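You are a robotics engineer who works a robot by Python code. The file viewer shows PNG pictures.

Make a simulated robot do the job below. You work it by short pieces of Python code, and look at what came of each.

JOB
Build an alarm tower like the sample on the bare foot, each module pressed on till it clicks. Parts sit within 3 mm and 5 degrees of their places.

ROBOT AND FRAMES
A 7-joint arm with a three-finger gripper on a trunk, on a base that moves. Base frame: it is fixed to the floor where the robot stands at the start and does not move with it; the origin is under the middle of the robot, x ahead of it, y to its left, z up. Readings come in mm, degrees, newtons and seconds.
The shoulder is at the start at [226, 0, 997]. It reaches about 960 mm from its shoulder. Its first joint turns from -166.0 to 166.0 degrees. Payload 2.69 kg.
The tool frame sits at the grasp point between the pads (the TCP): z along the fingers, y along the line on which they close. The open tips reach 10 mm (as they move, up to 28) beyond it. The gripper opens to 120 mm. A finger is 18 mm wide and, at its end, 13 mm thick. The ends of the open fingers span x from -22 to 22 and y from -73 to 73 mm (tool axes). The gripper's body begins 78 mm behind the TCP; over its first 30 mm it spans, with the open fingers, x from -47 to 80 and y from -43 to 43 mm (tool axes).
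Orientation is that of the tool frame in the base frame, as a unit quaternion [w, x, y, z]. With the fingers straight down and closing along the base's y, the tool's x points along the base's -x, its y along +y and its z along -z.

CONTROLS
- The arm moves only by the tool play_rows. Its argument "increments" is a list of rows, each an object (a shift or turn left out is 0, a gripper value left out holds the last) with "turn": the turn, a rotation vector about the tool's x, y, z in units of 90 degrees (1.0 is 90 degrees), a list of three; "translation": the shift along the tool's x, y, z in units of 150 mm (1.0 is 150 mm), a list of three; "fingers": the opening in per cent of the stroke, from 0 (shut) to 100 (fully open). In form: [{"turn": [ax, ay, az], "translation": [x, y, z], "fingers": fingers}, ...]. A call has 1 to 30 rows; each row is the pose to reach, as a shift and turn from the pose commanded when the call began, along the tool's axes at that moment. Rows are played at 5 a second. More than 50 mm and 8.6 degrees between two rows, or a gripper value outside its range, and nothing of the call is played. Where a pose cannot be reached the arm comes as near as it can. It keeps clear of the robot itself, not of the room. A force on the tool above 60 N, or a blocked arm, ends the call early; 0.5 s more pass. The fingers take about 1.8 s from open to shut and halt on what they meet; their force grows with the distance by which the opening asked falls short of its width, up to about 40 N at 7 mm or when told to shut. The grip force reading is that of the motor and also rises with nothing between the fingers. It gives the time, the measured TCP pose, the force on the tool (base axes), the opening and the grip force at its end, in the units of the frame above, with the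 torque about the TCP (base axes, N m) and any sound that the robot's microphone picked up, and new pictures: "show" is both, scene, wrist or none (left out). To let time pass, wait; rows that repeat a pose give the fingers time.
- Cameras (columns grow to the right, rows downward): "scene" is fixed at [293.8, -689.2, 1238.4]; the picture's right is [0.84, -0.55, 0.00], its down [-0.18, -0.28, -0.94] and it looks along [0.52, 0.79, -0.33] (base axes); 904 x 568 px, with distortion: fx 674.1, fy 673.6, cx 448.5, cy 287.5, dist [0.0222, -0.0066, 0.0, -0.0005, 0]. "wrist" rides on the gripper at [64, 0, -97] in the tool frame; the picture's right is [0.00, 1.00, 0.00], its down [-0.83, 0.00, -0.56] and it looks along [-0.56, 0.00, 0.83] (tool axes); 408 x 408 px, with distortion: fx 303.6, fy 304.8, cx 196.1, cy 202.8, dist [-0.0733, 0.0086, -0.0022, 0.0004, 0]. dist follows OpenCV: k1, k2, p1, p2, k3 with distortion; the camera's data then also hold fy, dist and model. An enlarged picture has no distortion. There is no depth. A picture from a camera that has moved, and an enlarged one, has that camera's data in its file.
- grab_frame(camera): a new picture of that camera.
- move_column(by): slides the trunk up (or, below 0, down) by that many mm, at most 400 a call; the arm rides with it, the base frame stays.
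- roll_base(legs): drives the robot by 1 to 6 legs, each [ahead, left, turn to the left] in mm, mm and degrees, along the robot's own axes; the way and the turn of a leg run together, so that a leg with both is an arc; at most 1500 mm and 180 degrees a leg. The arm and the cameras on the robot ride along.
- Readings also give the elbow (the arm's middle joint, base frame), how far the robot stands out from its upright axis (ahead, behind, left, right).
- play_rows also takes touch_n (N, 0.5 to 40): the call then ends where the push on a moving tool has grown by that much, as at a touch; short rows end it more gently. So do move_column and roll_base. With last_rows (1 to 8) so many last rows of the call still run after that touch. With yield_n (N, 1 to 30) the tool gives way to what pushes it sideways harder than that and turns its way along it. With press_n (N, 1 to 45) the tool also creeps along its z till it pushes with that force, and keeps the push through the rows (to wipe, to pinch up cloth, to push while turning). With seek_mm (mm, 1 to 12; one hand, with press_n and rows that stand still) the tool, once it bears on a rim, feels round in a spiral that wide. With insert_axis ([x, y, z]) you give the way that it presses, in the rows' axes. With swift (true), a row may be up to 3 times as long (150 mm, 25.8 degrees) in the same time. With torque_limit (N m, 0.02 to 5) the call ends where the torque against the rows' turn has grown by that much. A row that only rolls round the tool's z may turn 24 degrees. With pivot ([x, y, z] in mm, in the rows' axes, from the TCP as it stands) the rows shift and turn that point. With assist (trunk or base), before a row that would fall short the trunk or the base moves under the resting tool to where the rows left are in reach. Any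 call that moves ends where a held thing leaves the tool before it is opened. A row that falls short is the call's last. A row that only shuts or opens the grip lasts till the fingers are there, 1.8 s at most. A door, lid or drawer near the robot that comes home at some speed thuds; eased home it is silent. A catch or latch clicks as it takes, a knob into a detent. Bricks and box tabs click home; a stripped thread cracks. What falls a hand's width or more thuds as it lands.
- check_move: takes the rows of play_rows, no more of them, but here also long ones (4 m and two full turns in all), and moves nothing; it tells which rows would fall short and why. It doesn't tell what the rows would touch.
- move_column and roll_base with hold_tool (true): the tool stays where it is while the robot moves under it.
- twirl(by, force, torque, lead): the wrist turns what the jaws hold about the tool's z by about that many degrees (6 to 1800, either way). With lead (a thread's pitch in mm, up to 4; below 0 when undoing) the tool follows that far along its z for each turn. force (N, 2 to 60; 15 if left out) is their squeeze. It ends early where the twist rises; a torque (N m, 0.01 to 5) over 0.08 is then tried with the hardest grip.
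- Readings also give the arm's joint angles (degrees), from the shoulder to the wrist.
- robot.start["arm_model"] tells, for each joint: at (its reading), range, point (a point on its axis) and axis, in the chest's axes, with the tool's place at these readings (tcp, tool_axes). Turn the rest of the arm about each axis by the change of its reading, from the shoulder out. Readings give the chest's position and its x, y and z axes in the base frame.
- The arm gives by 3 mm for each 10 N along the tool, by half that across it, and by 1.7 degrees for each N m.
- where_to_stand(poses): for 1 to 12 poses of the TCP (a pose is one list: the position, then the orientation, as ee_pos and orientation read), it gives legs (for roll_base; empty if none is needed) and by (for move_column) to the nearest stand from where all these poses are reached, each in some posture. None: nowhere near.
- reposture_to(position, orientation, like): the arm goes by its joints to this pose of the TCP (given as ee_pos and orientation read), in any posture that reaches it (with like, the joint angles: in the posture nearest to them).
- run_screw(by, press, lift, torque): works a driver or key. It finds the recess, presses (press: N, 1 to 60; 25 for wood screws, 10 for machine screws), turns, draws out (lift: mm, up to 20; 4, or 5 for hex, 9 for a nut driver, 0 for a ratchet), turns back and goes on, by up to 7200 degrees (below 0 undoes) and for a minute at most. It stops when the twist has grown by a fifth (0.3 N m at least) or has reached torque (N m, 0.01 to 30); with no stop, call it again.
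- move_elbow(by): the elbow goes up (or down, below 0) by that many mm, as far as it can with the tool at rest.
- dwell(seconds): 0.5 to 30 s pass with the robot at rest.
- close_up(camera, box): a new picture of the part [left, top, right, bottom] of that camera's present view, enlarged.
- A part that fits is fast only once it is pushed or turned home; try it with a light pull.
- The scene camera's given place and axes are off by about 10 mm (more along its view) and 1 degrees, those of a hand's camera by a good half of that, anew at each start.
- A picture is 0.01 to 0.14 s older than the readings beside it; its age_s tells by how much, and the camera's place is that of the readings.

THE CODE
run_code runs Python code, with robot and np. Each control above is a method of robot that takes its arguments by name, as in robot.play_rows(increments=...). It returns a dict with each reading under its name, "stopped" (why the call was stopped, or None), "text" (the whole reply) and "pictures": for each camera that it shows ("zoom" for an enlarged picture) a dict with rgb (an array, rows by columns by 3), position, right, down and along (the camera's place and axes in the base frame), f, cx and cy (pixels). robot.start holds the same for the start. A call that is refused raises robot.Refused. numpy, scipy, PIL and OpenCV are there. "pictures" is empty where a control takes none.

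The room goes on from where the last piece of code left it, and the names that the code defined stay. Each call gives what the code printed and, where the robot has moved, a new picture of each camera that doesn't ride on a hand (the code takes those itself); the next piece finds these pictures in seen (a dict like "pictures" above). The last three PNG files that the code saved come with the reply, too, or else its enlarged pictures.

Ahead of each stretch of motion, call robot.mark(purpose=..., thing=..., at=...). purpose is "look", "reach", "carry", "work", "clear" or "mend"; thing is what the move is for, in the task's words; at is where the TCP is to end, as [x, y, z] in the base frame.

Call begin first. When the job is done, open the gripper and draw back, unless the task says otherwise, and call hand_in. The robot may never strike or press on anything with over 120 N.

Request:
begin()

```text
The code runs in /workdir/runs/start0.
t: 0.0
ee_pos: [573.0, 254.3, 999.5]
orientation: [0.0, 0.0, 1.0, 0.0]
ft_force: [0.0, -0.2, 0.2]
ft_torque: [-0.07, 0.0, -0.06]
opening: 120.3
grasp_force: 0.1
joint angles: [-91.6, 105.1, 64.9, 105.5, -112.4, -108.9, -21.0]
elbow: [248.5, 345.4, 1106.8]
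trunk travel left (down, up): [-574.0, 39.0]
robot x, y, heading: [0.4, -1.0, -0.2]
stands out: [621.0, 306.0, 414.0, 306.0]
chest position: [126.7, -1.1, 997.8]
chest axes: [[1.0, 0.0, 0.0], [0.0, 1.0, 0.0], [0.0, 0.0, 1.0]]
at 0 s; pictures: scene
```

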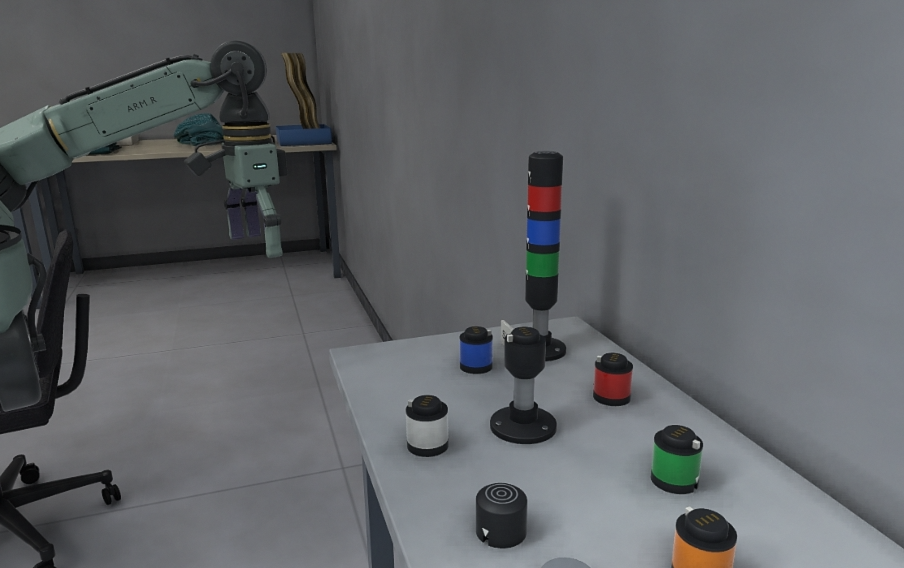

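```python
from PIL import Image
import cv2
print(robot.start.keys())
print(robot.start['arm_model'])
def sv(p,n): Image.fromarray(p['rgb'] if isinstance(p,dict) else p).save(n)
r=robot.close_up(camera='scene',box=[460,130,630,380]); print(r['text']); z=r['pictures']['zoom']; print({k:v for k,v in z.items() if k!='rgb'}, z['rgb'].shape); sv(z,'a.png')
r=robot.close_up(camera='scene',box=[390,300,760,568]); sv(r['pictures']['zoom'],'b.png')
r=robot.grab_frame(camera='wrist'); sv(r['pictures']['wrist'],'c.png');print({k:v for k,v in r['pictures']['wrist'].items() if k!='rgb'})
```

```text
dict_keys(['stopped', 'text', 't', 'ee_pos', 'orientation', 'ft_force', 'ft_torque', 'opening', 'grasp_force', 'joint angles', 'elbow', 'trunk travel left (down, up)', 'robot x, y, heading', 'stands out', 'chest position', 'chest axes', 'pictures', 'arm_model'])
{'at': [-91.62, 105.14, 64.92, 105.48, -112.43, -108.93, -21.04], 'range': [[-164.0, 164.0], [-66.0, 124.0], [-147.0, 147.0], [2.0, 147.0], [-164.0, 164.0], [-115.0, 115.0], [-172.0, 172.0]], 'point': [[100.0, 0.0, 100.0], [100.0, 0.0, 0.0], [97.0, 104.2, 28.2], [122.2, 344.4, 108.5], [231.5, 337.3, 158.6], [447.7, 254.2, 238.0], [447.7, 254.2, 168.0]], 'axis': [[0.0, 0.0, -1.0], [0.9996, 0.0283, 0.0], [-0.0274, 0.9649, 0.2612], [0.417, 0.2485, -0.8743], [0.8828, -0.3395, 0.3246], [-0.3589, -0.9334, -0.0001], [0.0002, 0.0, -1.0]], 'slides': [False, False, False, False, False, False, False], 'tcp': [447.7, 254.2, 2.6], 'tool_axes': [[-1.0, -0.0002, -0.0002], [-0.0002, 1.0, 0.0], [0.0002, 0.0, -1.0]]}
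2.28 times; it has an f, cx and cy of its own
{'position': array([ 293.8, -689.2, 1238.4]), 'right': array([ 0.8369, -0.5474,  0.    ]), 'down': array([-0.1803, -0.2757, -0.9442]), 'along': array([ 0.5168,  0.7902, -0.3294]), 'f': 1538.9, 'cx': 231.8, 'cy': 359.3, 'age_s': 0.024} (571, 904, 3)
{'position': array([ 510.7,  254.2, 1097.9]), 'right': array([-3.2e-03,  1.0e+00,  4.0e-04]), 'down': array([0.8311, 0.0025, 0.5561]), 'along': array([ 0.5561,  0.0021, -0.8311]), 'f': 303.6, 'cx': 196.1, 'cy': 202.8, 'fy': 304.8, 'dist': array([-0.0733,  0.0086, -0.0022,  0.0004,  0.    ]), 'model': 'radial', 'age_s': 0.047}
at 0 s; pictures: a.png, b.png, c.png
```

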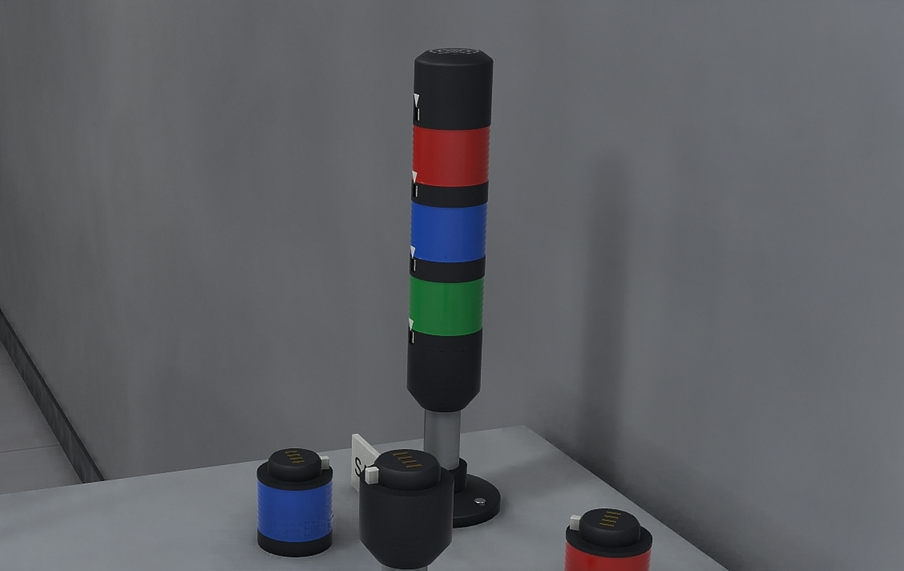

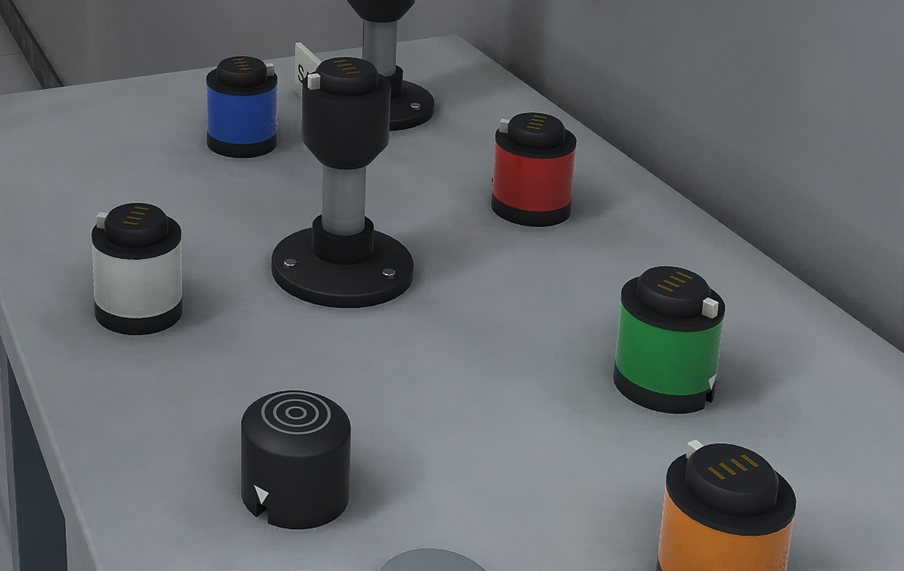

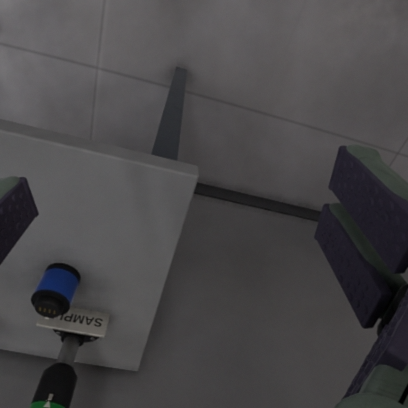

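```python
Z={}
boxes={'foot':[449,315,599,449],'green':[603,415,753,505],'red':[540,335,690,425],'blue':[402,305,552,395],'cap':[427,470,577,560],'s1':[470,140,620,235],'s2':[470,225,620,320],'white':[352,380,502,470],'foottop':[449,300,599,394]}
for k,b in boxes.items():
    r=robot.close_up(camera='scene',box=b); Z[k]=r['pictures']['zoom']; print(k,r['text'],Z[k]['f'],Z[k]['cx'],Z[k]['cy'])
    sv(Z[k],f'z_{k}.png')
def mont(ks,n):
    sv(np.hstack([Z[k]['rgb'][:,226:678] for k in ks]),n)
mont(['foottop','green','red'],'a.png');mont(['blue','cap','white'],'b.png');mont(['s1','s2','foot'],'c.png')
```

```text
foot 4.26 times; it has an f, cx and cy of its own 2871.9 130.5 -117.2
green 6.06 times; it has an f, cx and cy of its own 4087.2 -934.6 -757.9
red 6.05 times; it has an f, cx and cy of its own 4076.2 -553.1 -273.7
blue 6.03 times; it has an f, cx and cy of its own 4065.1 280.1 -91.8
cap 6.04 times; it has an f, cx and cy of its own 4071.7 129.2 -1085.9
s1 6.01 times; it has an f, cx and cy of its own 4048.1 -127.0 885.5
s2 6.01 times; it has an f, cx and cy of its own 4048.1 -127.0 375.3
white 6.03 times; it has an f, cx and cy of its own 4065.1 581.2 -543.5
foottop 6.03 times; it has an f, cx and cy of its own 4065.1 -3.1 -73.7
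at 0 s; pictures: a.png, b.png, c.png
```

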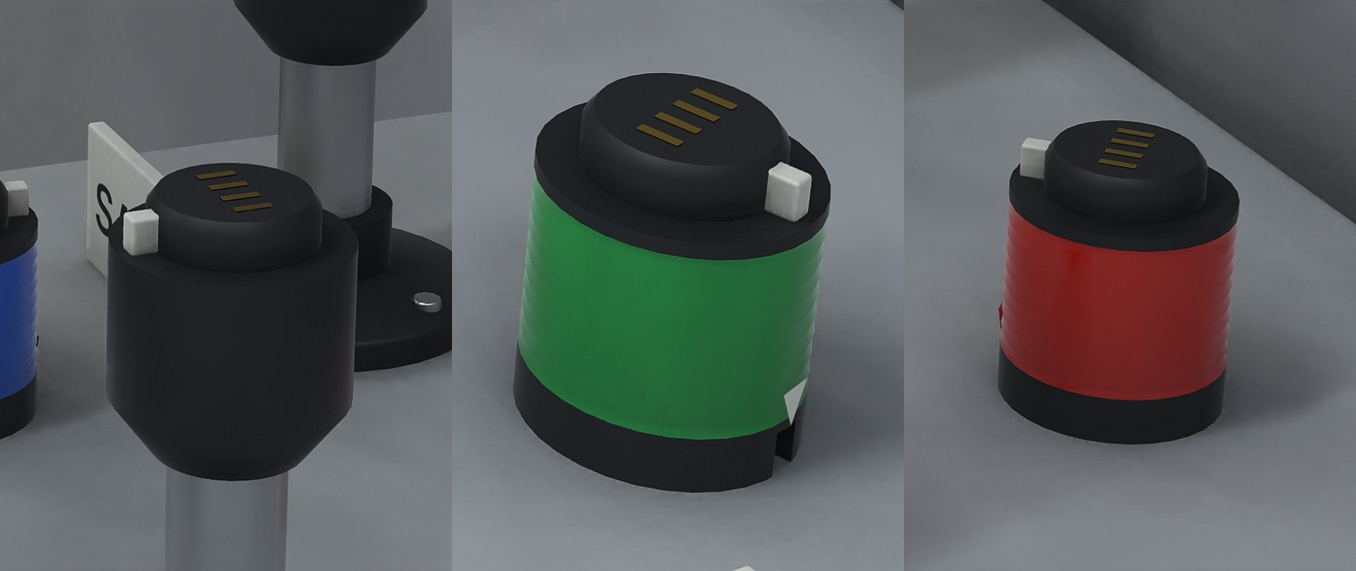

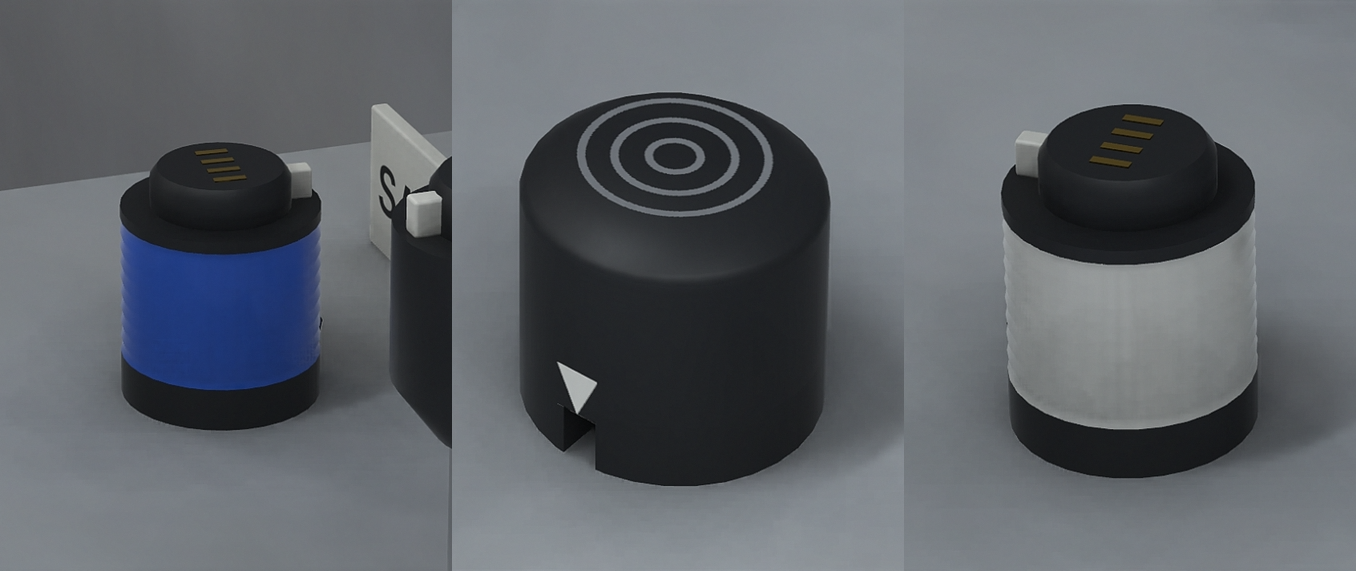

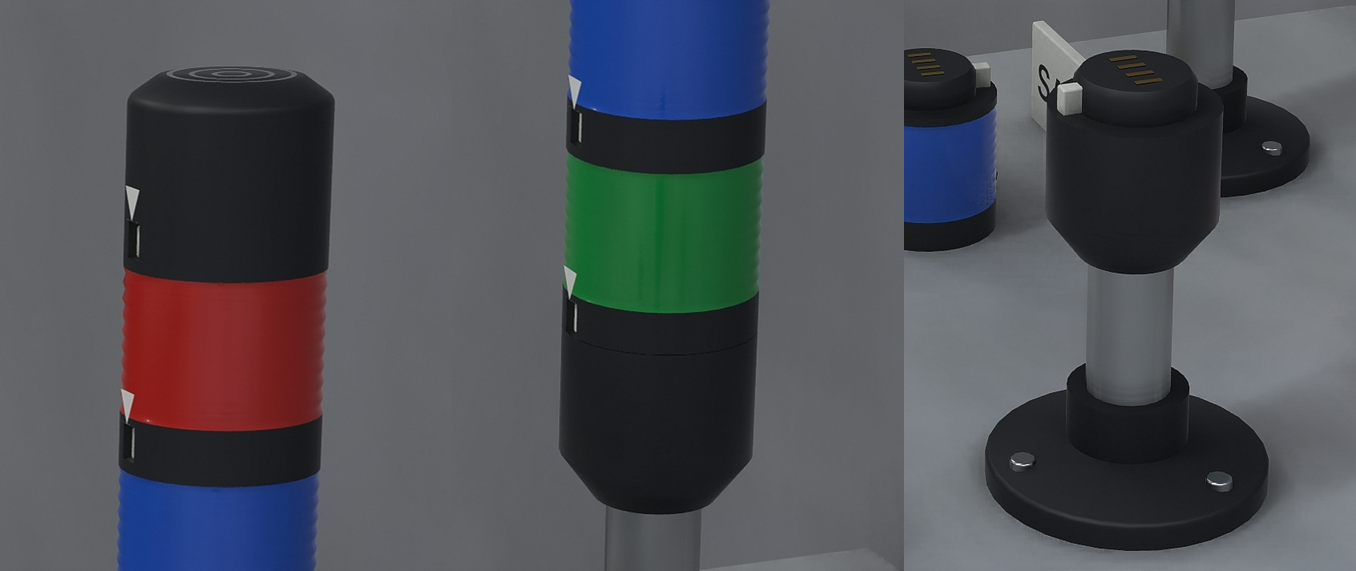

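```python
W0=robot.grab_frame(camera='wrist')['pictures']['wrist']
S0=robot.grab_frame(camera='scene')['pictures']['scene']
Z['wblue']=robot.close_up(camera='wrist',box=[15,250,95,330])['pictures']['zoom']; sv(Z['wblue'],'a.png')
Z['wtab']=robot.close_up(camera='wrist',box=[0,150,250,408])['pictures']['zoom']; sv(Z['wtab'],'b.png')
Z['stab']=robot.close_up(camera='scene',box=[310,270,610,420])['pictures']['zoom']; sv(Z['stab'],'c.png')
def ray(p,u,v):
    f=p['f'];fy=p.get('fy',f)
    if 'dist' in p and p['dist'] is not None:
        K=np.array([[f,0,p['cx']],[0,fy,p['cy']],[0,0,1.]])
        x,y=cv2.undistortPoints(np.array([[[u,v]]],float),K,np.array(p['dist'],float)).ravel()
    else: x=(u-p['cx'])/f;y=(v-p['cy'])/fy
    d=x*np.array(p['right'])+y*np.array(p['down'])+np.array(p['along'])
    return np.array(p['position'],float),d/np.linalg.norm(d)
def proj(p,X):
    X=np.atleast_2d(X)-np.array(p['position'])
    c=np.stack([X@p['right'],X@p['down'],X@p['along']],1)
    x=c[:,0]/c[:,2];y=c[:,1]/c[:,2]
    if 'dist' in p and p['dist'] is not None:
        k1,k2,p1,p2,k3=p['dist'];r2=x*x+y*y;s=1+k1*r2+k2*r2*r2+k3*r2**3
        x,y=x*s+2*p1*x*y+p2*(r2+2*x*x),y*s+p1*(r2+2*y*y)+2*p2*x*y
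    return np.stack([p['f']*x+p['cx'],p.get('fy',p['f'])*y+p['cy']],1)
def tri(rays):
    A=np.zeros((3,3));b=np.zeros(3)
    for o,d in rays:
        M=np.eye(3)-np.outer(d,d);A+=M;b+=M@o
    X=np.linalg.solve(A,b)
    return X,[np.linalg.norm(np.cross(X-o,d)) for o,d in rays]
def onz(p,u,v,z):
    o,d=ray(p,u,v);return o+d*(z-o[2])/d[2]
np.set_printoptions(precision=2,suppress=True)
print(tri([ray(S0,330,349),ray(W0,198,167)]))
print(tri([ray(S0,578,317),ray(W0,138,371)]))
print(tri([ray(S0,476,330),ray(W0,49,307)]))
print(Z['wblue']['rgb'].shape)
```

```text
(array([677.82, 256.45, 780.49]), [np.float64(4.309867694971394), np.float64(4.3098676949711665)])
(array([1119.96,  138.98,  787.1 ]), [np.float64(5.347352581732143), np.float64(5.347352581731954)])
(array([836.62,  63.29, 850.79]), [np.float64(3.0060034266897424), np.float64(3.0060034266895514)])
(408, 408, 3)
at 0 s; pictures: a.png, b.png, c.png
```

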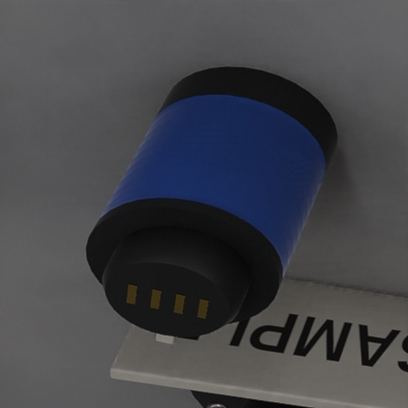

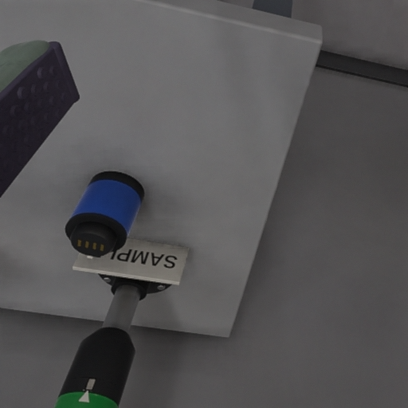

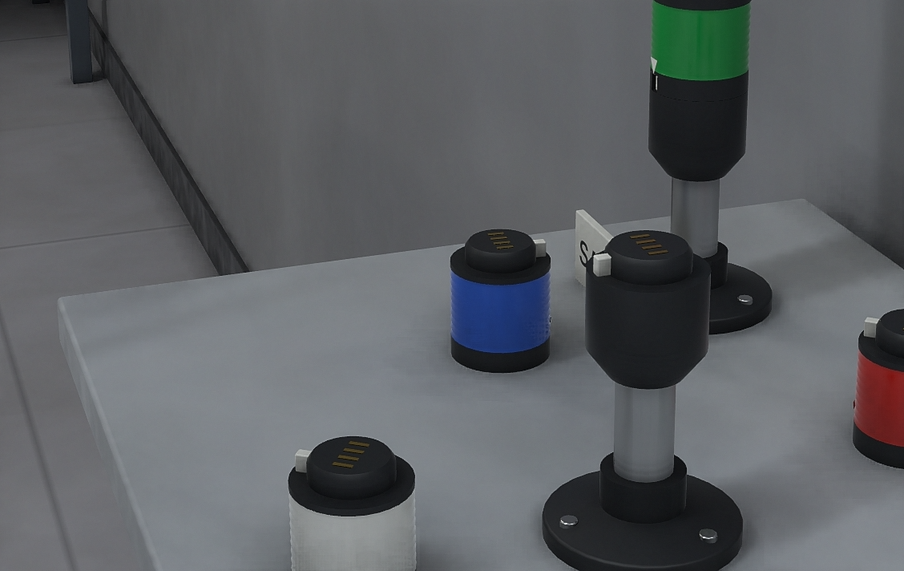

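```python
zt=786
def rough(k,ul,ur,vb,top):
    p=Z[k]
    A=onz(p,ul[0],ul[1],zt);B=onz(p,ur[0],ur[1],zt)
    c=(A+B)/2
    o,d=ray(p,*top); t=np.dot(c[:2]-o[:2],d[:2])/np.dot(d[:2],d[:2])
    print(k,c,np.linalg.norm(A-B),o+t*d)
rough('green',(514-452+226,392),(800-452+226,435),0,(686-452+226,118))
rough('red',(999-904+226,380),(1223-904+226,402),0,(1127-904+226,148))
rough('blue',(122+226,390),(319+226,392),0,(220+226,165))
rough('cap',(520-452+226,390),(824-452+226,402),0,(674-452+226,156))
rough('white',(1010-904+226,415),(1257-904+226,412),0,(1127-904+226,140))
rough('foot',(986-904+226,472),(1268-904+226,484),0,(1136-904+226,70))
print(onz(S0,541,353,zt),onz(S0,700,590,zt), onz(S0,566,570,zt+20))
print(onz(S0,330,349,zt),onz(S0,578,317,zt),onz(S0,904,546,zt),onz(S0,408,568,zt))
```

```text
green [ 855.19 -290.72  786.  ] 50.36100932368277 [ 854.41 -289.63  848.07]
red [ 939.37 -115.55  786.  ] 50.14938362277136 [ 938.62 -114.72  847.16]
blue [836.46  63.94 786.  ] 49.623530824651354 [835.7   64.49 847.67]
cap [ 640.8  -254.09  786.  ] 50.05740188589161 [ 640.15 -253.58  832.9 ]
white [661.58 -80.56 786.  ] 49.80760252000765 [661.01 -80.22 848.09]
foot [ 786.71 -109.82  786.  ] 84.16583137590686 [ 785.1  -108.46  918.54]
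[953.41  50.16 786.  ] [ 743.79 -409.51  786.  ] [ 644.41 -342.72  806.  ]
[678.58 248.41 786.  ] [1110.92  132.11  786.  ] [ 956.76 -479.38  786.  ] [ 539.71 -244.69  786.  ]
at 0 s; pictures: none, as the robot has not moved
```

```python
from scipy import ndimage as ndi
from scipy.spatial.transform import Rotation as Rot, Slerp
def gold(p,minarea=30):
    im=cv2.GaussianBlur(p['rgb'].astype(np.float32),(0,0),0.8)
    R,G,B=im[...,0],im[...,1],im[...,2]
    m=((R+G)/2-B>16)&(R>G*1.02)&(R<G*1.5)&(B<0.72*R)
    l,n=ndi.label(m);out=[]
    for i in range(1,n+1):
        a=(l==i).sum()
        if a>=minarea:
            v,u=ndi.center_of_mass(l==i);out.append((u,v,a))
    return np.array(out)
for k,z in [('green',848),('red',848),('blue',848),('foottop',918),('white',848),('wblue',848)]:
    g=gold(Z[k]);print(k,g.tolist() if len(g)!=4 else '')
    P=np.array([onz(Z[k],u,v,z) for u,v,a in g]);c=P.mean(0)
    d=np.linalg.svd(P-c)[2][0];print('  ',c,np.degrees(np.arctan2(d[1],d[0]))%180-90,np.sort((P-c)@d))
A=onz(Z['cap'],563-452+226,451,786);B=onz(Z['cap'],596-452+226,469,786);m=(A+B)/2-np.array([640.8,-254.1,786]);print(A,B,np.linalg.norm(A-B),np.degrees(np.arctan2(m[1],m[0])),np.linalg.norm(m))
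def Rdown(yaw):
    a=np.radians(yaw);x=np.array([np.cos(a),np.sin(a),0]);z=np.array([0,0,-1.]);return np.stack([x,np.cross(z,x),z],1)
def quat(R):
    q=Rot.from_matrix(R).as_quat();return [q[3],q[0],q[1],q[2]]
def Rq(q): return Rot.from_quat([q[1],q[2],q[3],q[0]]).as_matrix()
poses=[[855,-290,826]+quat(Rdown(-90)),[787,-110,946]+quat(Rdown(170)),[836,64,826]+quat(Rdown(80)),[939,-115,826]+quat(Rdown(125)),[939,-115,1060]+quat(Rdown(125)),[641,-254,820]+quat(Rdown(190)),[787,-110,1130]+quat(Rdown(170))]
print(robot.where_to_stand(poses=[[float(x) for x in p] for p in poses])['text'])
r=robot.close_up(camera='scene',box=[150,110,350,270]);Z['grip0']=r['pictures']['zoom'];sv(Z['grip0'],'a.png')
r=robot.close_up(camera='scene',box=[490,475,640,568]);sv(r['pictures']['zoom'],'b.png')
```

```text
green 
   [ 855.03 -289.28  848.  ] -81.50500511239886 [-9.17 -3.05  3.06  9.16]
red 
   [ 937.21 -115.77  848.  ] -58.97167310412161 [-8.96 -3.    2.98  8.99]
blue [[436.60169491525426, 151.41525423728814, 118.0], [724.4171779141104, 156.54601226993864, 163.0], [442.34188034188037, 160.17094017094018, 117.0], [736.6748466257669, 166.93865030674846, 163.0], [448.86324786324786, 168.98290598290598, 117.0], [748.7378048780488, 177.65853658536585, 164.0], [455.0, 178.03030303030303, 132.0], [759.9807692307693, 188.73076923076923, 156.0], [153.94202898550725, 568.9420289855072, 69.0]]
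   [842.47  29.37 848.  ] -64.99534009341647 [-202.27    2.05    6.21   10.22   14.36   35.39   40.18   44.73   49.13]
foottop [[153.05042016806723, 169.47058823529412, 119.0], [441.09554140127386, 174.59872611464968, 157.0], [158.91525423728814, 178.23728813559322, 118.0], [453.73939393939395, 185.0121212121212, 165.0], [165.73949579831933, 187.0672268907563, 119.0], [465.3529411764706, 195.89411764705883, 170.0], [171.768, 196.096, 125.0], [476.5923566878981, 206.94904458598725, 157.0]]
   [762.08 -88.98 918.  ] 52.15444939305857 [-32.1  -30.71 -29.13 -27.73  26.48  28.91  31.1   33.18]
white 
   [660.95 -80.05 848.  ] -52.38518273522368 [-8.91 -2.99  2.98  8.92]
wblue 
   [853.16  54.3  848.  ] -19.412817441644464 [-9.58 -3.2   3.19  9.58]
[ 618.   -255.01  786.  ] [ 619.96 -261.34  786.  ] 6.632113985115508 -169.42484903807124 22.196542508110863
legs: [[225.0, 0.0, 0.0]]
by: 0.0
at 0 s; pictures: scene, a.png, b.png
```

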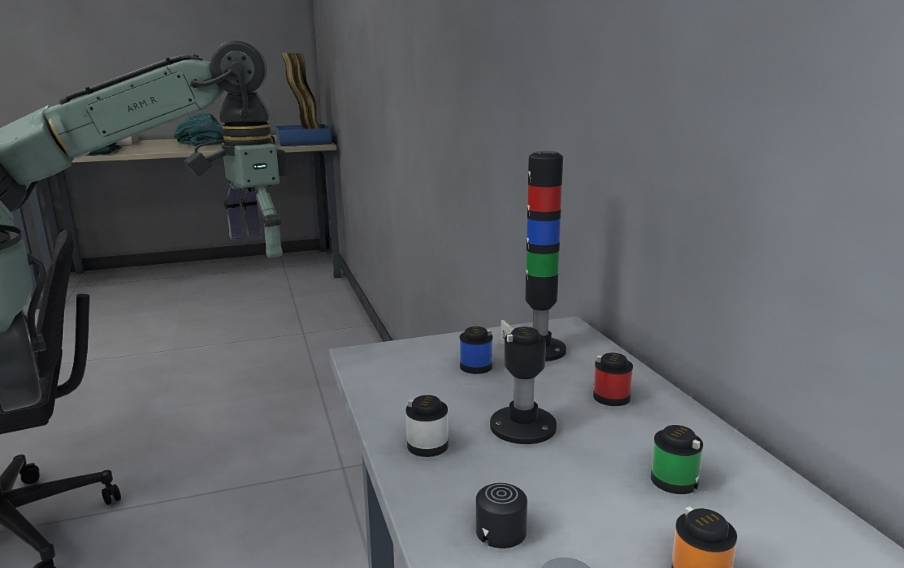

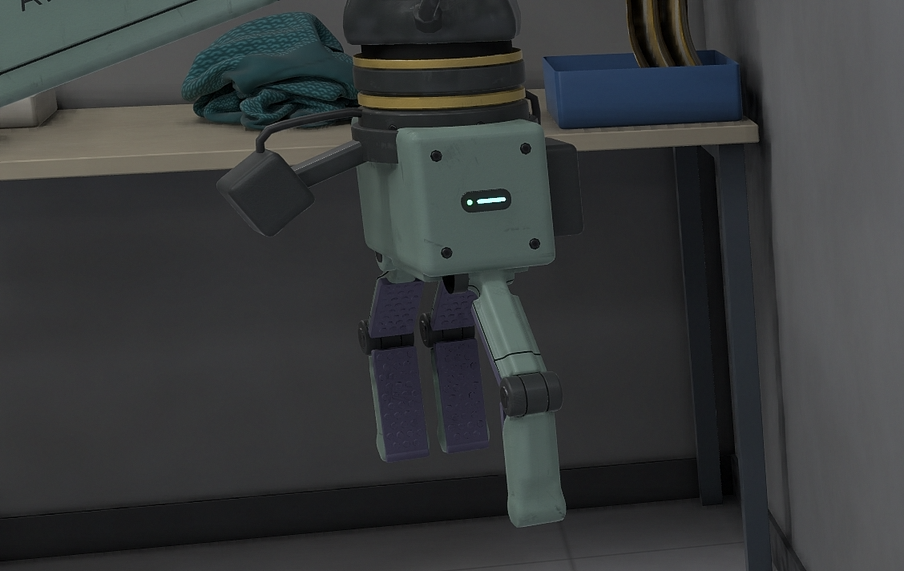

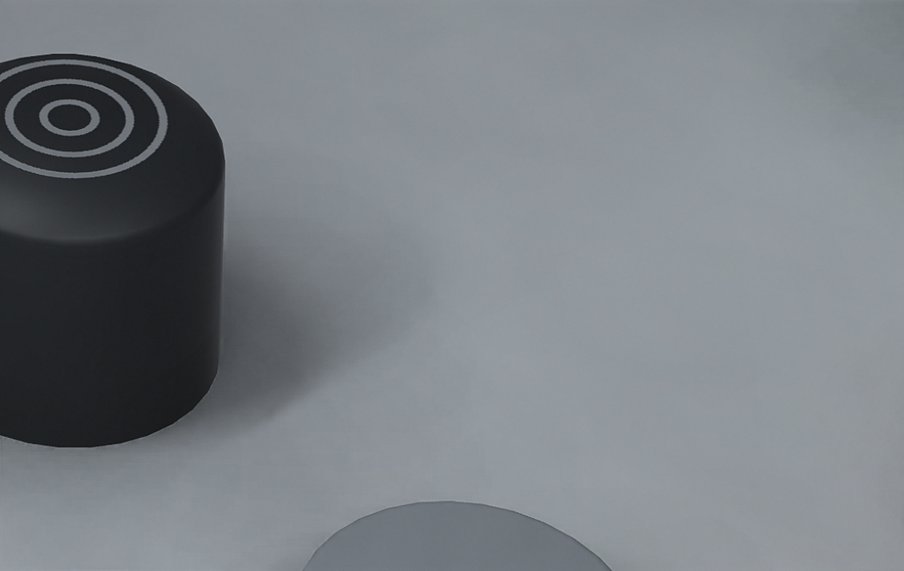

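```python
LOG=[]
def rep(r):
    global last
    last=r;LOG.append({k:v for k,v in r.items() if k!='pictures'})
    R=Rq(r['orientation'])
    print('t',r['t'],'pos',r['ee_pos'],'yaw %.2f'%(np.degrees(np.arctan2(R[1,0],R[0,0]))%360),'tilt',np.degrees(R[:2,2]),'F',r['ft_force'],'T',r['ft_torque'],'open',r['opening'],'grip',r['grasp_force'],'stop',r['stopped'])
    print('  q',r['joint angles'],'elbow',r['elbow'],'chest',r['chest position'])
    known={'stopped','text','t','ee_pos','orientation','ft_force','ft_torque','opening','grasp_force','joint angles','elbow','trunk travel left (down, up)','robot x, y, heading','stands out','chest position','chest axes','pictures'}
    for k in r:
        if k not in known: print('  ',k,':',r[k])
    return r
robot.mark(purpose='reach',thing='green module',at=[787,48,1000])
r=rep(robot.roll_base(legs=[[170,-15,-16]]));print(r['text'])
W1=robot.grab_frame(camera='wrist')['pictures']['wrist'];sv(W1,'a.png')
```

```text
t 1.7 pos [784.3, 48.3, 999.8] yaw 164.13 tilt [ 0.11 -0.02] F [0.7, 0.6, 0.0] T [0.02, 0.02, 0.01] open 120.3 grip 0.1 stop None
  q [-91.6, 105.1, 64.9, 105.5, -112.4, -108.9, -21.0] elbow [499.0, 222.8, 1106.8] chest [284.8, -73.2, 997.2]
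t: 1.7
ee_pos: [784.3, 48.3, 999.8]
orientation: [0.001, 0.138, 0.99, 0.0]
ft_force: [0.7, 0.6, 0.0]
ft_torque: [0.02, 0.02, 0.01]
opening: 120.3
grasp_force: 0.1
joint angles: [-91.6, 105.1, 64.9, 105.5, -112.4, -108.9, -21.0]
elbow: [499.0, 222.8, 1106.8]
trunk travel left (down, up): [-574.0, 39.0]
robot x, y, heading: [162.4, -37.6, -15.9]
stands out: [621.0, 306.0, 414.0, 306.0]
chest position: [284.8, -73.2, 997.2]
chest axes: [[0.9617, -0.2742, -0.0004], [0.2742, 0.9617, 0.0], [0.0004, -0.0002, 1.0]]
at 2 s; pictures: scene, a.png
```

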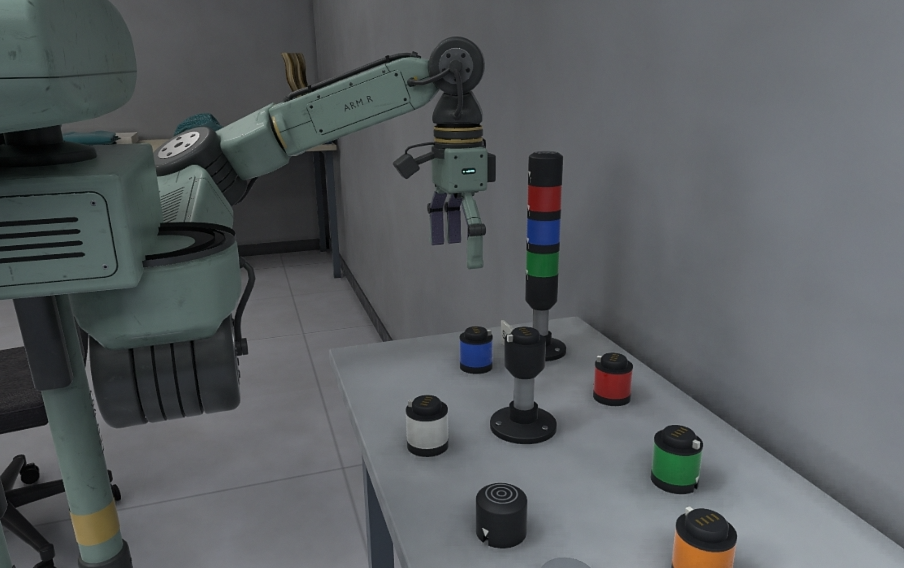

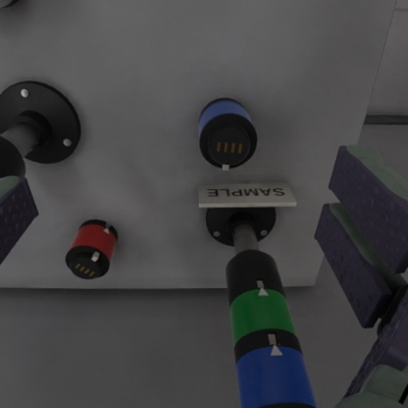

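```python
def zoomw(X,half=34,cam='wrist',name=None):
    p=robot.grab_frame(camera=cam)['pictures'][cam]
    u,v=proj(fix(p,cam),X)[0]
    H,Wd=p['rgb'].shape[:2]
    hx=half*Wd/H
    u=np.clip(u,hx,Wd-hx);v=np.clip(v,half,H-half)
    z=robot.close_up(camera=cam,box=[int(round(u-hx)),int(round(v-half)),int(round(u+hx)),int(round(v+half))])['pictures']['zoom']
    z=dict(z);z['cam']=cam;z['tcp']=np.array(last['ee_pos']);z['q']=last['orientation']
    if name: Z[name]=z
    return z
CAL={'scene':np.zeros(6),'wrist':np.zeros(6)}
def fix(p,cam=None,cal=None):
    cam=cam or p['cam'];c=(cal or CAL)[cam]
    M=np.stack([p['right'],p['down'],p['along']],1)
    q=dict(p);q['position']=np.array(p['position'])+M@c[:3]
    M=M@Rot.from_rotvec(np.radians(c[3:6])).as_matrix()
    q['right'],q['down'],q['along']=M.T
    return q
for k in Z: Z[k]=dict(Z[k]);Z[k]['cam']='wrist' if k in('wblue','wtab') else 'scene'
def zb(box,name):
    z=dict(robot.close_up(camera='wrist',box=box)['pictures']['zoom']);z['cam']='wrist';z['tcp']=np.array(last['ee_pos']);z['q']=last['orientation'];Z[name]=z;return z
a=zb([187,95,267,175],'w1blue');b=zb([58,215,126,283],'w1red');c=zb([0,75,100,175],'w1foot')
sv(np.hstack([a['rgb'],b['rgb'],c['rgb']]),'a.png')
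print(gold(a),gold(b))
AM=robot.start['arm_model']
def fk(q,r=None):
    r=r or last
    T=np.eye(4);pts=[]
    for i in range(7):
        p=np.array(AM['point'][i]);ax=np.array(AM['axis'][i]);ax=ax/np.linalg.norm(ax)
        pts.append((T@np.r_[p,1])[:3])
        R=Rot.from_rotvec(ax*np.radians(q[i]-AM['at'][i])).as_matrix()
        J=np.eye(4);J[:3,:3]=R;J[:3,3]=p-R@p;T=T@J
    pts.append((T@np.r_[AM['tcp'],1])[:3])
    C=np.array(r['chest axes']).T
    return np.array(pts)@C.T+r['chest position'],C@T[:3,:3]@np.array(AM['tool_axes']).T
print(fk(last['joint angles']))
from scipy.interpolate import CubicSpline,PchipInterpolator
def yawof(R): return np.degrees(np.arctan2(R[1,0],R[0,0]))
CMD={'p':np.array(last['ee_pos'],float),'R':Rq(last['orientation']),'yaw':164.13}
def torows(poses,fing=None):
    rows=[]
    for i,(p,R) in enumerate(poses):
        row={'translation':[float(x) for x in CMD['R'].T@(np.array(p)-CMD['p'])/150],'turn':[float(x) for x in np.degrees(Rot.from_matrix(CMD['R'].T@R).as_rotvec())/90]}
        if fing is not None:
            f=fing[i] if hasattr(fing,'__len__') else fing
            if f is not None: row['fingers']=float(f)
        rows.append(row)
    return rows
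def path(wps,step=38,dang=8.2,smooth=25):
    # wps: [x,y,z,yaw]; rounded corners, eased ends
    P=np.array([list(CMD['p'])+[CMD['yaw']]]+[list(w) for w in wps],float)
    cost=lambda D:np.maximum(np.linalg.norm(D[:,:3],axis=1)/step,np.abs(D[:,3])/dang)
    s=np.r_[0,np.cumsum(cost(np.diff(P,axis=0)))];n=max(int(s[-1]*step),20)
    t=np.linspace(0,s[-1],n);Q=np.stack([np.interp(t,s,P[:,j]) for j in range(4)],1)
    if len(P)>2:
        E=np.vstack([2*Q[0]-Q[:0:-1],Q,2*Q[-1]-Q[-2::-1]]);Q=ndi.gaussian_filter1d(E,smooth,axis=0)[n-1:2*n-1]
    s=np.r_[0,np.cumsum(cost(np.diff(Q,axis=0)))];L=s[-1]
    N=2
    while True:
        v=np.minimum(1,np.minimum((np.arange(N)+1)*0.4,(N-np.arange(N))*0.33))
        if v.sum()>=L:break
        N+=1
    t=np.cumsum(v)/v.sum()*L
    out=np.stack([np.interp(t,s,Q[:,j]) for j in range(4)],1);out[-1]=P[-1]
    return out
def poses_of(Q): return [(q[:3],Rdown(q[3])) for q in Q]
def play(Q,fing=None,**kw):
    r=robot.play_rows(increments=torows(poses_of(Q),fing),**kw);rep(r)
    if r['stopped'] or 'press_n' in kw or 'yield_n' in kw: sync(Q[-1][3])
    else: CMD.update(p=np.array(Q[-1][:3],float),R=Rdown(Q[-1][3]),yaw=float(Q[-1][3]))
    return r
def sync(near):
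    R=Rq(last['orientation']);y=yawof(R);y+=360*round((near-y)/360)
    CMD.update(p=np.array(last['ee_pos'],float),R=R,yaw=y)
Q=path([[795,-110,1000,195],[855,-290,940,248],[855,-290,900,248]]);print(Q)
print(robot.check_move(increments=torows(poses_of(Q)))['text'])
```

```text
[[160.14 265.17 636.  ]
 [196.54 267.72 625.  ]
 [232.86 270.06 620.  ]
 [269.08 272.7  636.  ]] [[119.26 301.74 394.  ]
 [147.58 316.94 388.  ]
 [175.14 331.95 383.  ]
 [203.01 346.57 375.  ]]
(array([[ 381.01, -100.64, 1097.16],
       [ 380.97, -100.62,  997.16],
       [ 406.71,    0.42, 1025.29],
       [ 496.92,  224.51, 1105.42],
       [ 600.08,  187.66, 1155.51],
       [ 785.13,   48.35, 1234.93],
       [ 785.16,   48.33, 1164.93],
       [ 785.23,   48.28,  999.53]]), array([[-0.96,  0.28,  0.  ],
       [ 0.28,  0.96, -0.  ],
       [-0.  , -0.  , -1.  ]]))
[[ 785.24   34.32  999.82  166.86]
 [ 787.13    6.37  999.85  172.31]
 [ 789.5   -28.57  999.9   179.12]
 [ 791.92  -63.51  999.87  185.96]
 [ 795.32  -98.3   998.58  193.13]
 [ 801.74 -128.68  993.13  200.69]
 [ 810.01 -154.97  984.99  208.25]
 [ 818.55 -180.66  976.45  215.81]
 [ 827.11 -206.33  967.89  223.36]
 [ 835.66 -231.99  959.33  230.92]
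 [ 844.22 -257.66  950.37  238.48]
 [ 852.38 -282.15  933.29  245.69]
 [ 854.61 -288.83  911.49  247.66]
 [ 855.   -290.    900.    248.  ]]
every row is in reach
at 2 s; pictures: scene, a.png
```

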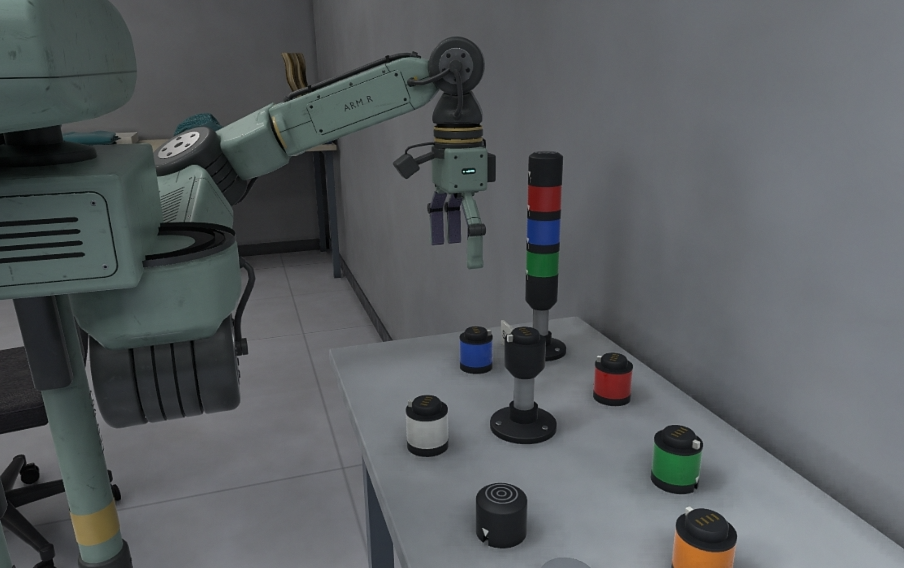

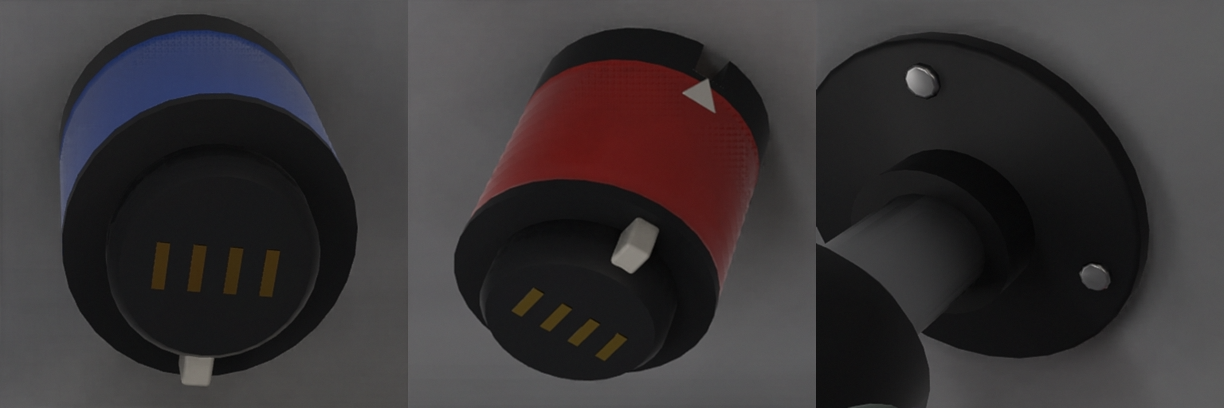

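```python
from scipy.optimize import least_squares
OBJ={'green':np.array([855,-289,850,278.5]),'red':np.array([937,-116,850,121.]),'blue':np.array([836,64,850,341.]),'foot':np.array([786,-108,920,165.]),'white':np.array([661,-80,850,127.6])}
OBS=[]
def bars(o):
    a=np.radians(o[3]);n=np.array([-np.sin(a),np.cos(a),0]);return o[:3]+np.outer([-9,-3,3,9],n)
def addobs(k,o):
    p=Z[k];g=gold(p);e=proj(fix(p),bars(OBJ[o]))
    g=g[np.argsort(np.linalg.norm(g[:,:2]-e.mean(0),axis=1))[:4]]
    assert len(g)==4,(k,g)
    g=g[np.argsort(g[:,:2]@(e[-1]-e[0]))]
    OBS.append((k,o,g[:,:2]));print(k,o,'areas',g[:,2],'off',g[:,:2].mean(0)-e.mean(0))
for k,o in [('green','green'),('red','red'),('blue','blue'),('foottop','foot'),('white','white'),('wblue','blue'),('w1blue','blue'),('w1red','red')]: addobs(k,o)
LEVEL=['green','red','blue','white']
def bundle(verbose=True):
    names=list(OBJ)
    wk=sorted({tuple(Z[k]['position']) for k,o,g in OBS if Z[k]['cam']=='wrist'})
    def res(x):
        cal={'scene':x[:6],'wrist':x[6:12]};ob={n:x[12+4*i:16+4*i] for i,n in enumerate(names)};nz=x[12+4*len(names):].reshape(-1,6)
        out=[x[:6]/[8,8,14,.8,.8,.8],x[6:12]/[4,4,7,.5,.5,.5],(nz/[.3,.3,.3,.06,.06,.06]).ravel()]
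        for k,o,g in OBS:
            p=Z[k];c=dict(cal)
            if p['cam']=='wrist': c['wrist']=cal['wrist']+nz[wk.index(tuple(p['position']))]
            out.append((proj(fix(p,cal=c),bars(ob[o]))-g).ravel()/0.4)
        zs=np.array([ob[n][2] for n in LEVEL]);out.append((zs-zs.mean())/0.1)
        return np.concatenate(out)
    x0=np.r_[CAL['scene'],CAL['wrist'],np.concatenate([OBJ[n] for n in names]),np.zeros(6*len(wk))]
    s=least_squares(res,x0);x=s.x;sd=np.sqrt(np.diag(np.linalg.inv(s.jac.T@s.jac)))
    CAL['scene']=x[:6];CAL['wrist']=x[6:12]
    print('cost',s.cost,'scene',x[:6],sd[:6],'wrist',x[6:12],sd[6:12])
    for i,n in enumerate(names): OBJ[n]=x[12+4*i:16+4*i];print(' ',n,OBJ[n],sd[12+4*i:16+4*i])
bundle()
assert OBJ['foot'][2]<945
robot.mark(purpose='reach',thing='green module',at=[855,-290,835])
Q=path([[795,-112,1000,190]])
play(Q,np.linspace(100,85,len(Q)))
W2=robot.grab_frame(camera='wrist')['pictures']['wrist']
a=zoomw(OBJ['foot'][:3],60,name='w2foot');b=zoomw(OBJ['red'][:3],34,name='w2red');c=zoomw(OBJ['white'][:3],40,name='w2white')
sv(np.vstack([np.hstack([W2['rgb'],a['rgb']]),np.hstack([b['rgb'],c['rgb']])]),'a.png')
```

```text
green green areas [357. 350. 347. 343.] off [ 0.19 10.38]
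red red areas [165. 166. 169. 175.] off [-0.71  7.57]
blue blue areas [132. 117. 117. 118.] off [-2.45  7.98]
foottop foot areas [157. 165. 170. 157.] off [-3.53  7.69]
white white areas [235. 242. 248. 252.] off [0.2  9.27]
wblue blue areas [173. 171. 171. 168.] off [-15.12  33.41]
w1blue blue areas [636. 625. 620. 636.] off [-0.14 -0.41]
w1red red areas [375. 383. 388. 394.] off [-63.39  25.66]
cost 5.840497838777614 scene [  2.32  -2.22 -11.77   0.7   -0.46   0.67] [5.21 5.58 4.02 0.24 0.36 0.15] wrist [ 0.65 -2.06 -1.14 -0.14 -0.2   0.52] [3.49 3.53 5.56 0.3  0.27 0.24]
  green [ 840.09 -296.08  863.88  278.6 ] [3.78 3.91 5.26 0.54]
  red [ 924.87 -120.76  863.88  121.48] [3.93 4.08 5.26 0.46]
  blue [828.25  64.73 863.87 339.61] [4.21 3.79 5.26 0.37]
  foot [ 774.22 -114.82  934.73  163.89] [ 8.74 10.26  7.3   0.57]
  white [652.34 -83.2  863.88 128.08] [3.84 3.8  5.26 0.55]
t 3.6 pos [797.0, -113.1, 1001.0] yaw 189.98 tilt [-0.03  0.34] F [0.9, -0.2, 0.2] T [0.04, 0.02, 0.01] open 102.3 grip 0.1 stop None
  q [-75.1, 114.1, 69.4, 108.1, -119.6, -100.5, -66.1] elbow [576.5, 162.3, 1154.1] chest [285.0, -73.3, 997.0]
   joints allow a turn about the tool's z of : [240.0, -10.0]
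at 4 s; pictures: scene, a.png
```

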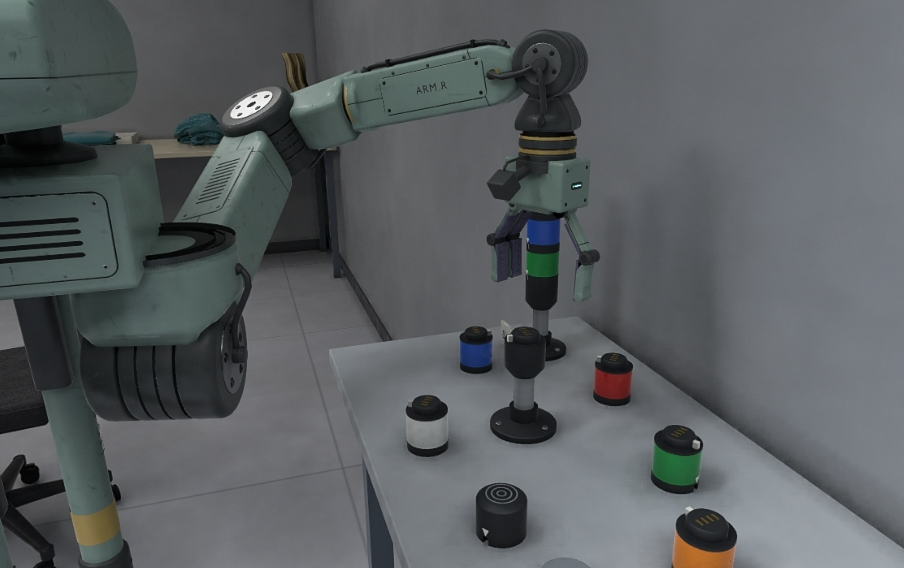

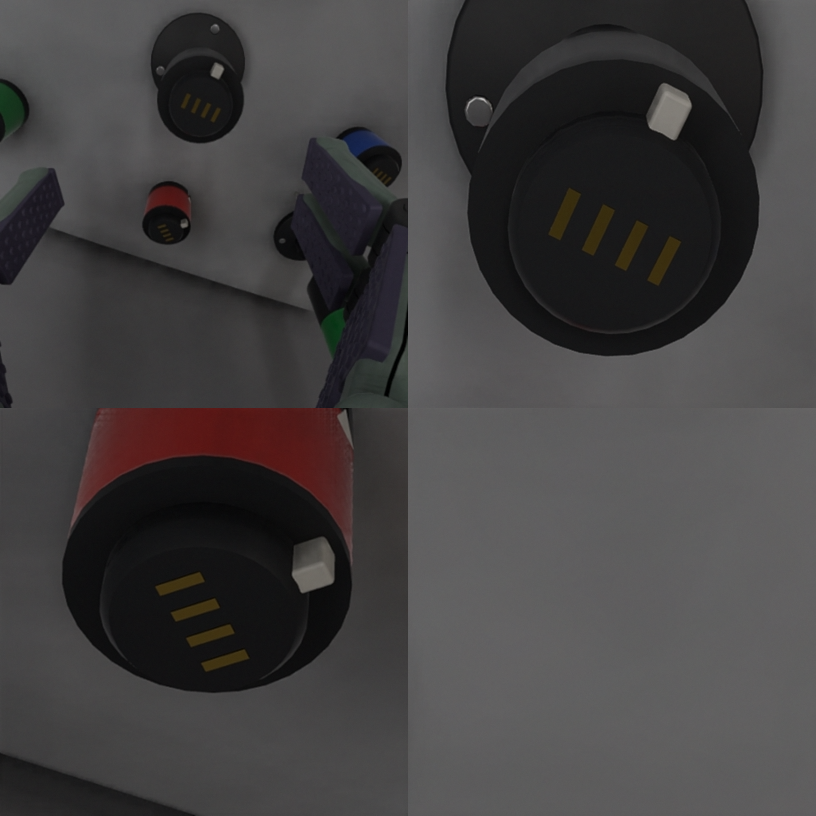

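```python
addobs('w2foot','foot');addobs('w2red','red')
SC=[1.0]
def bars(o,sc=None):
    a=np.radians(o[3]);n=np.array([-np.sin(a),np.cos(a),0]);return o[:3]+np.outer([-9,-3,3,9],n)*(sc or SC[0])
def bundle():
    names=list(OBJ)
    wk=sorted({tuple(Z[k]['position']) for k,o,g in OBS if Z[k]['cam']=='wrist'})
    def res(x):
        cal={'scene':x[:6],'wrist':x[6:12]};ob={n:x[12+4*i:16+4*i] for i,n in enumerate(names)};nz=x[12+4*len(names):-1].reshape(-1,6)
        out=[x[:6]/[8,8,14,.8,.8,.8],x[6:12]/[4,4,7,.5,.5,.5],(nz/[.5,.5,.5,.15,.15,.15]).ravel(),[(x[-1]-1)/0.05]]
        for k,o,g in OBS:
            p=Z[k];c=dict(cal)
            if p['cam']=='wrist': c['wrist']=cal['wrist']+nz[wk.index(tuple(p['position']))]
            out.append((proj(fix(p,cal=c),bars(ob[o],x[-1]))-g).ravel()/0.3)
        zs=np.array([ob[n][2] for n in LEVEL]);out.append((zs-zs.mean())/0.1)
        return np.concatenate(out)
    x0=np.r_[CAL['scene'],CAL['wrist'],np.concatenate([OBJ[n] for n in names]),np.zeros(6*len(wk)),SC[0]]
    s=least_squares(res,x0);x=s.x;sd=np.sqrt(np.diag(np.linalg.inv(s.jac.T@s.jac)))
    CAL['scene']=x[:6];CAL['wrist']=x[6:12];SC[0]=x[-1]
    print('cost',s.cost,'scale %.4f %.4f'%(x[-1],sd[-1]),'scene',x[:6],sd[:6],'wrist',x[6:12],sd[6:12])
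    for i,n in enumerate(names): OBJ[n]=x[12+4*i:16+4*i];print(' ',n,OBJ[n],sd[12+4*i:16+4*i])
bundle()
print(last['text']);print(fk(last['joint angles']))
g=OBJ['green']
for yw in (248,225):
    Q=path([[g[0],g[1],965,yw],[g[0],g[1],915,yw]])
    print(robot.check_move(increments=torows(poses_of(Q)))['text'])
```

```text
w2foot foot areas [658. 663. 683. 695.] off [ 3.27 28.7 ]
w2red red areas [506. 519. 535. 548.] off [-2.02  9.54]
cost 11.222055315207633 scale 1.0002 0.0050 scene [ 7.11 -3.44 -7.52  0.69 -0.79  0.63] [3.87 4.74 5.85 0.16 0.21 0.11] wrist [ 4.73 -2.28 -0.86 -0.28 -0.03  0.45] [2.24 3.06 4.6  0.18 0.21 0.2 ]
  green [ 843.77 -291.71  863.38  278.92] [2.64 2.68 4.85 0.34]
  red [ 927.58 -115.9   863.39  121.6 ] [2.62 2.27 4.85 0.28]
  blue [830.19  69.42 863.38 339.8 ] [2.75 2.16 4.85 0.28]
  foot [ 778.61 -108.87  933.33  164.55] [2.69 2.23 4.77 0.28]
  white [655.12 -79.44 863.38 128.4 ] [2.88 2.6  4.85 0.36]
t: 3.6
ee_pos: [797.0, -113.1, 1001.0]
orientation: [0.0, -0.087, 0.996, 0.003]
ft_force: [0.9, -0.2, 0.2]
ft_torque: [0.04, 0.02, 0.01]
opening: 102.3
grasp_force: 0.1
joint angles: [-75.1, 114.1, 69.4, 108.1, -119.6, -100.5, -66.1]
elbow: [576.5, 162.3, 1154.1]
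joints allow a turn about the tool's z of: [240.0, -10.0]
trunk travel left (down, up): [-574.0, 39.0]
robot x, y, heading: [166.9, -37.8, -15.4]
stands out: [680.0, 306.0, 380.0, 306.0]
chest position: [285.0, -73.3, 997.0]
chest axes: [[0.9616, -0.2745, 0.0001], [0.2745, 0.9616, 0.0], [-0.0001, 0.0001, 1.0]]
(array([[ 381.15, -100.74, 1097.01],
       [ 381.16, -100.75,  997.01],
       [ 431.63,  -16.07, 1041.1 ],
       [ 575.33,  160.21, 1155.39],
       [ 662.2 ,   85.82, 1193.15],
       [ 796.59, -114.16, 1236.76],
       [ 796.56, -113.85, 1166.76],
       [ 796.48, -113.13, 1001.37]]), array([[-0.98, -0.17, -0.  ],
       [-0.17,  0.98,  0.  ],
       [-0.  ,  0.  , -1.  ]]))
every row is in reach
every row is in reach
at 4 s; pictures: scene
```

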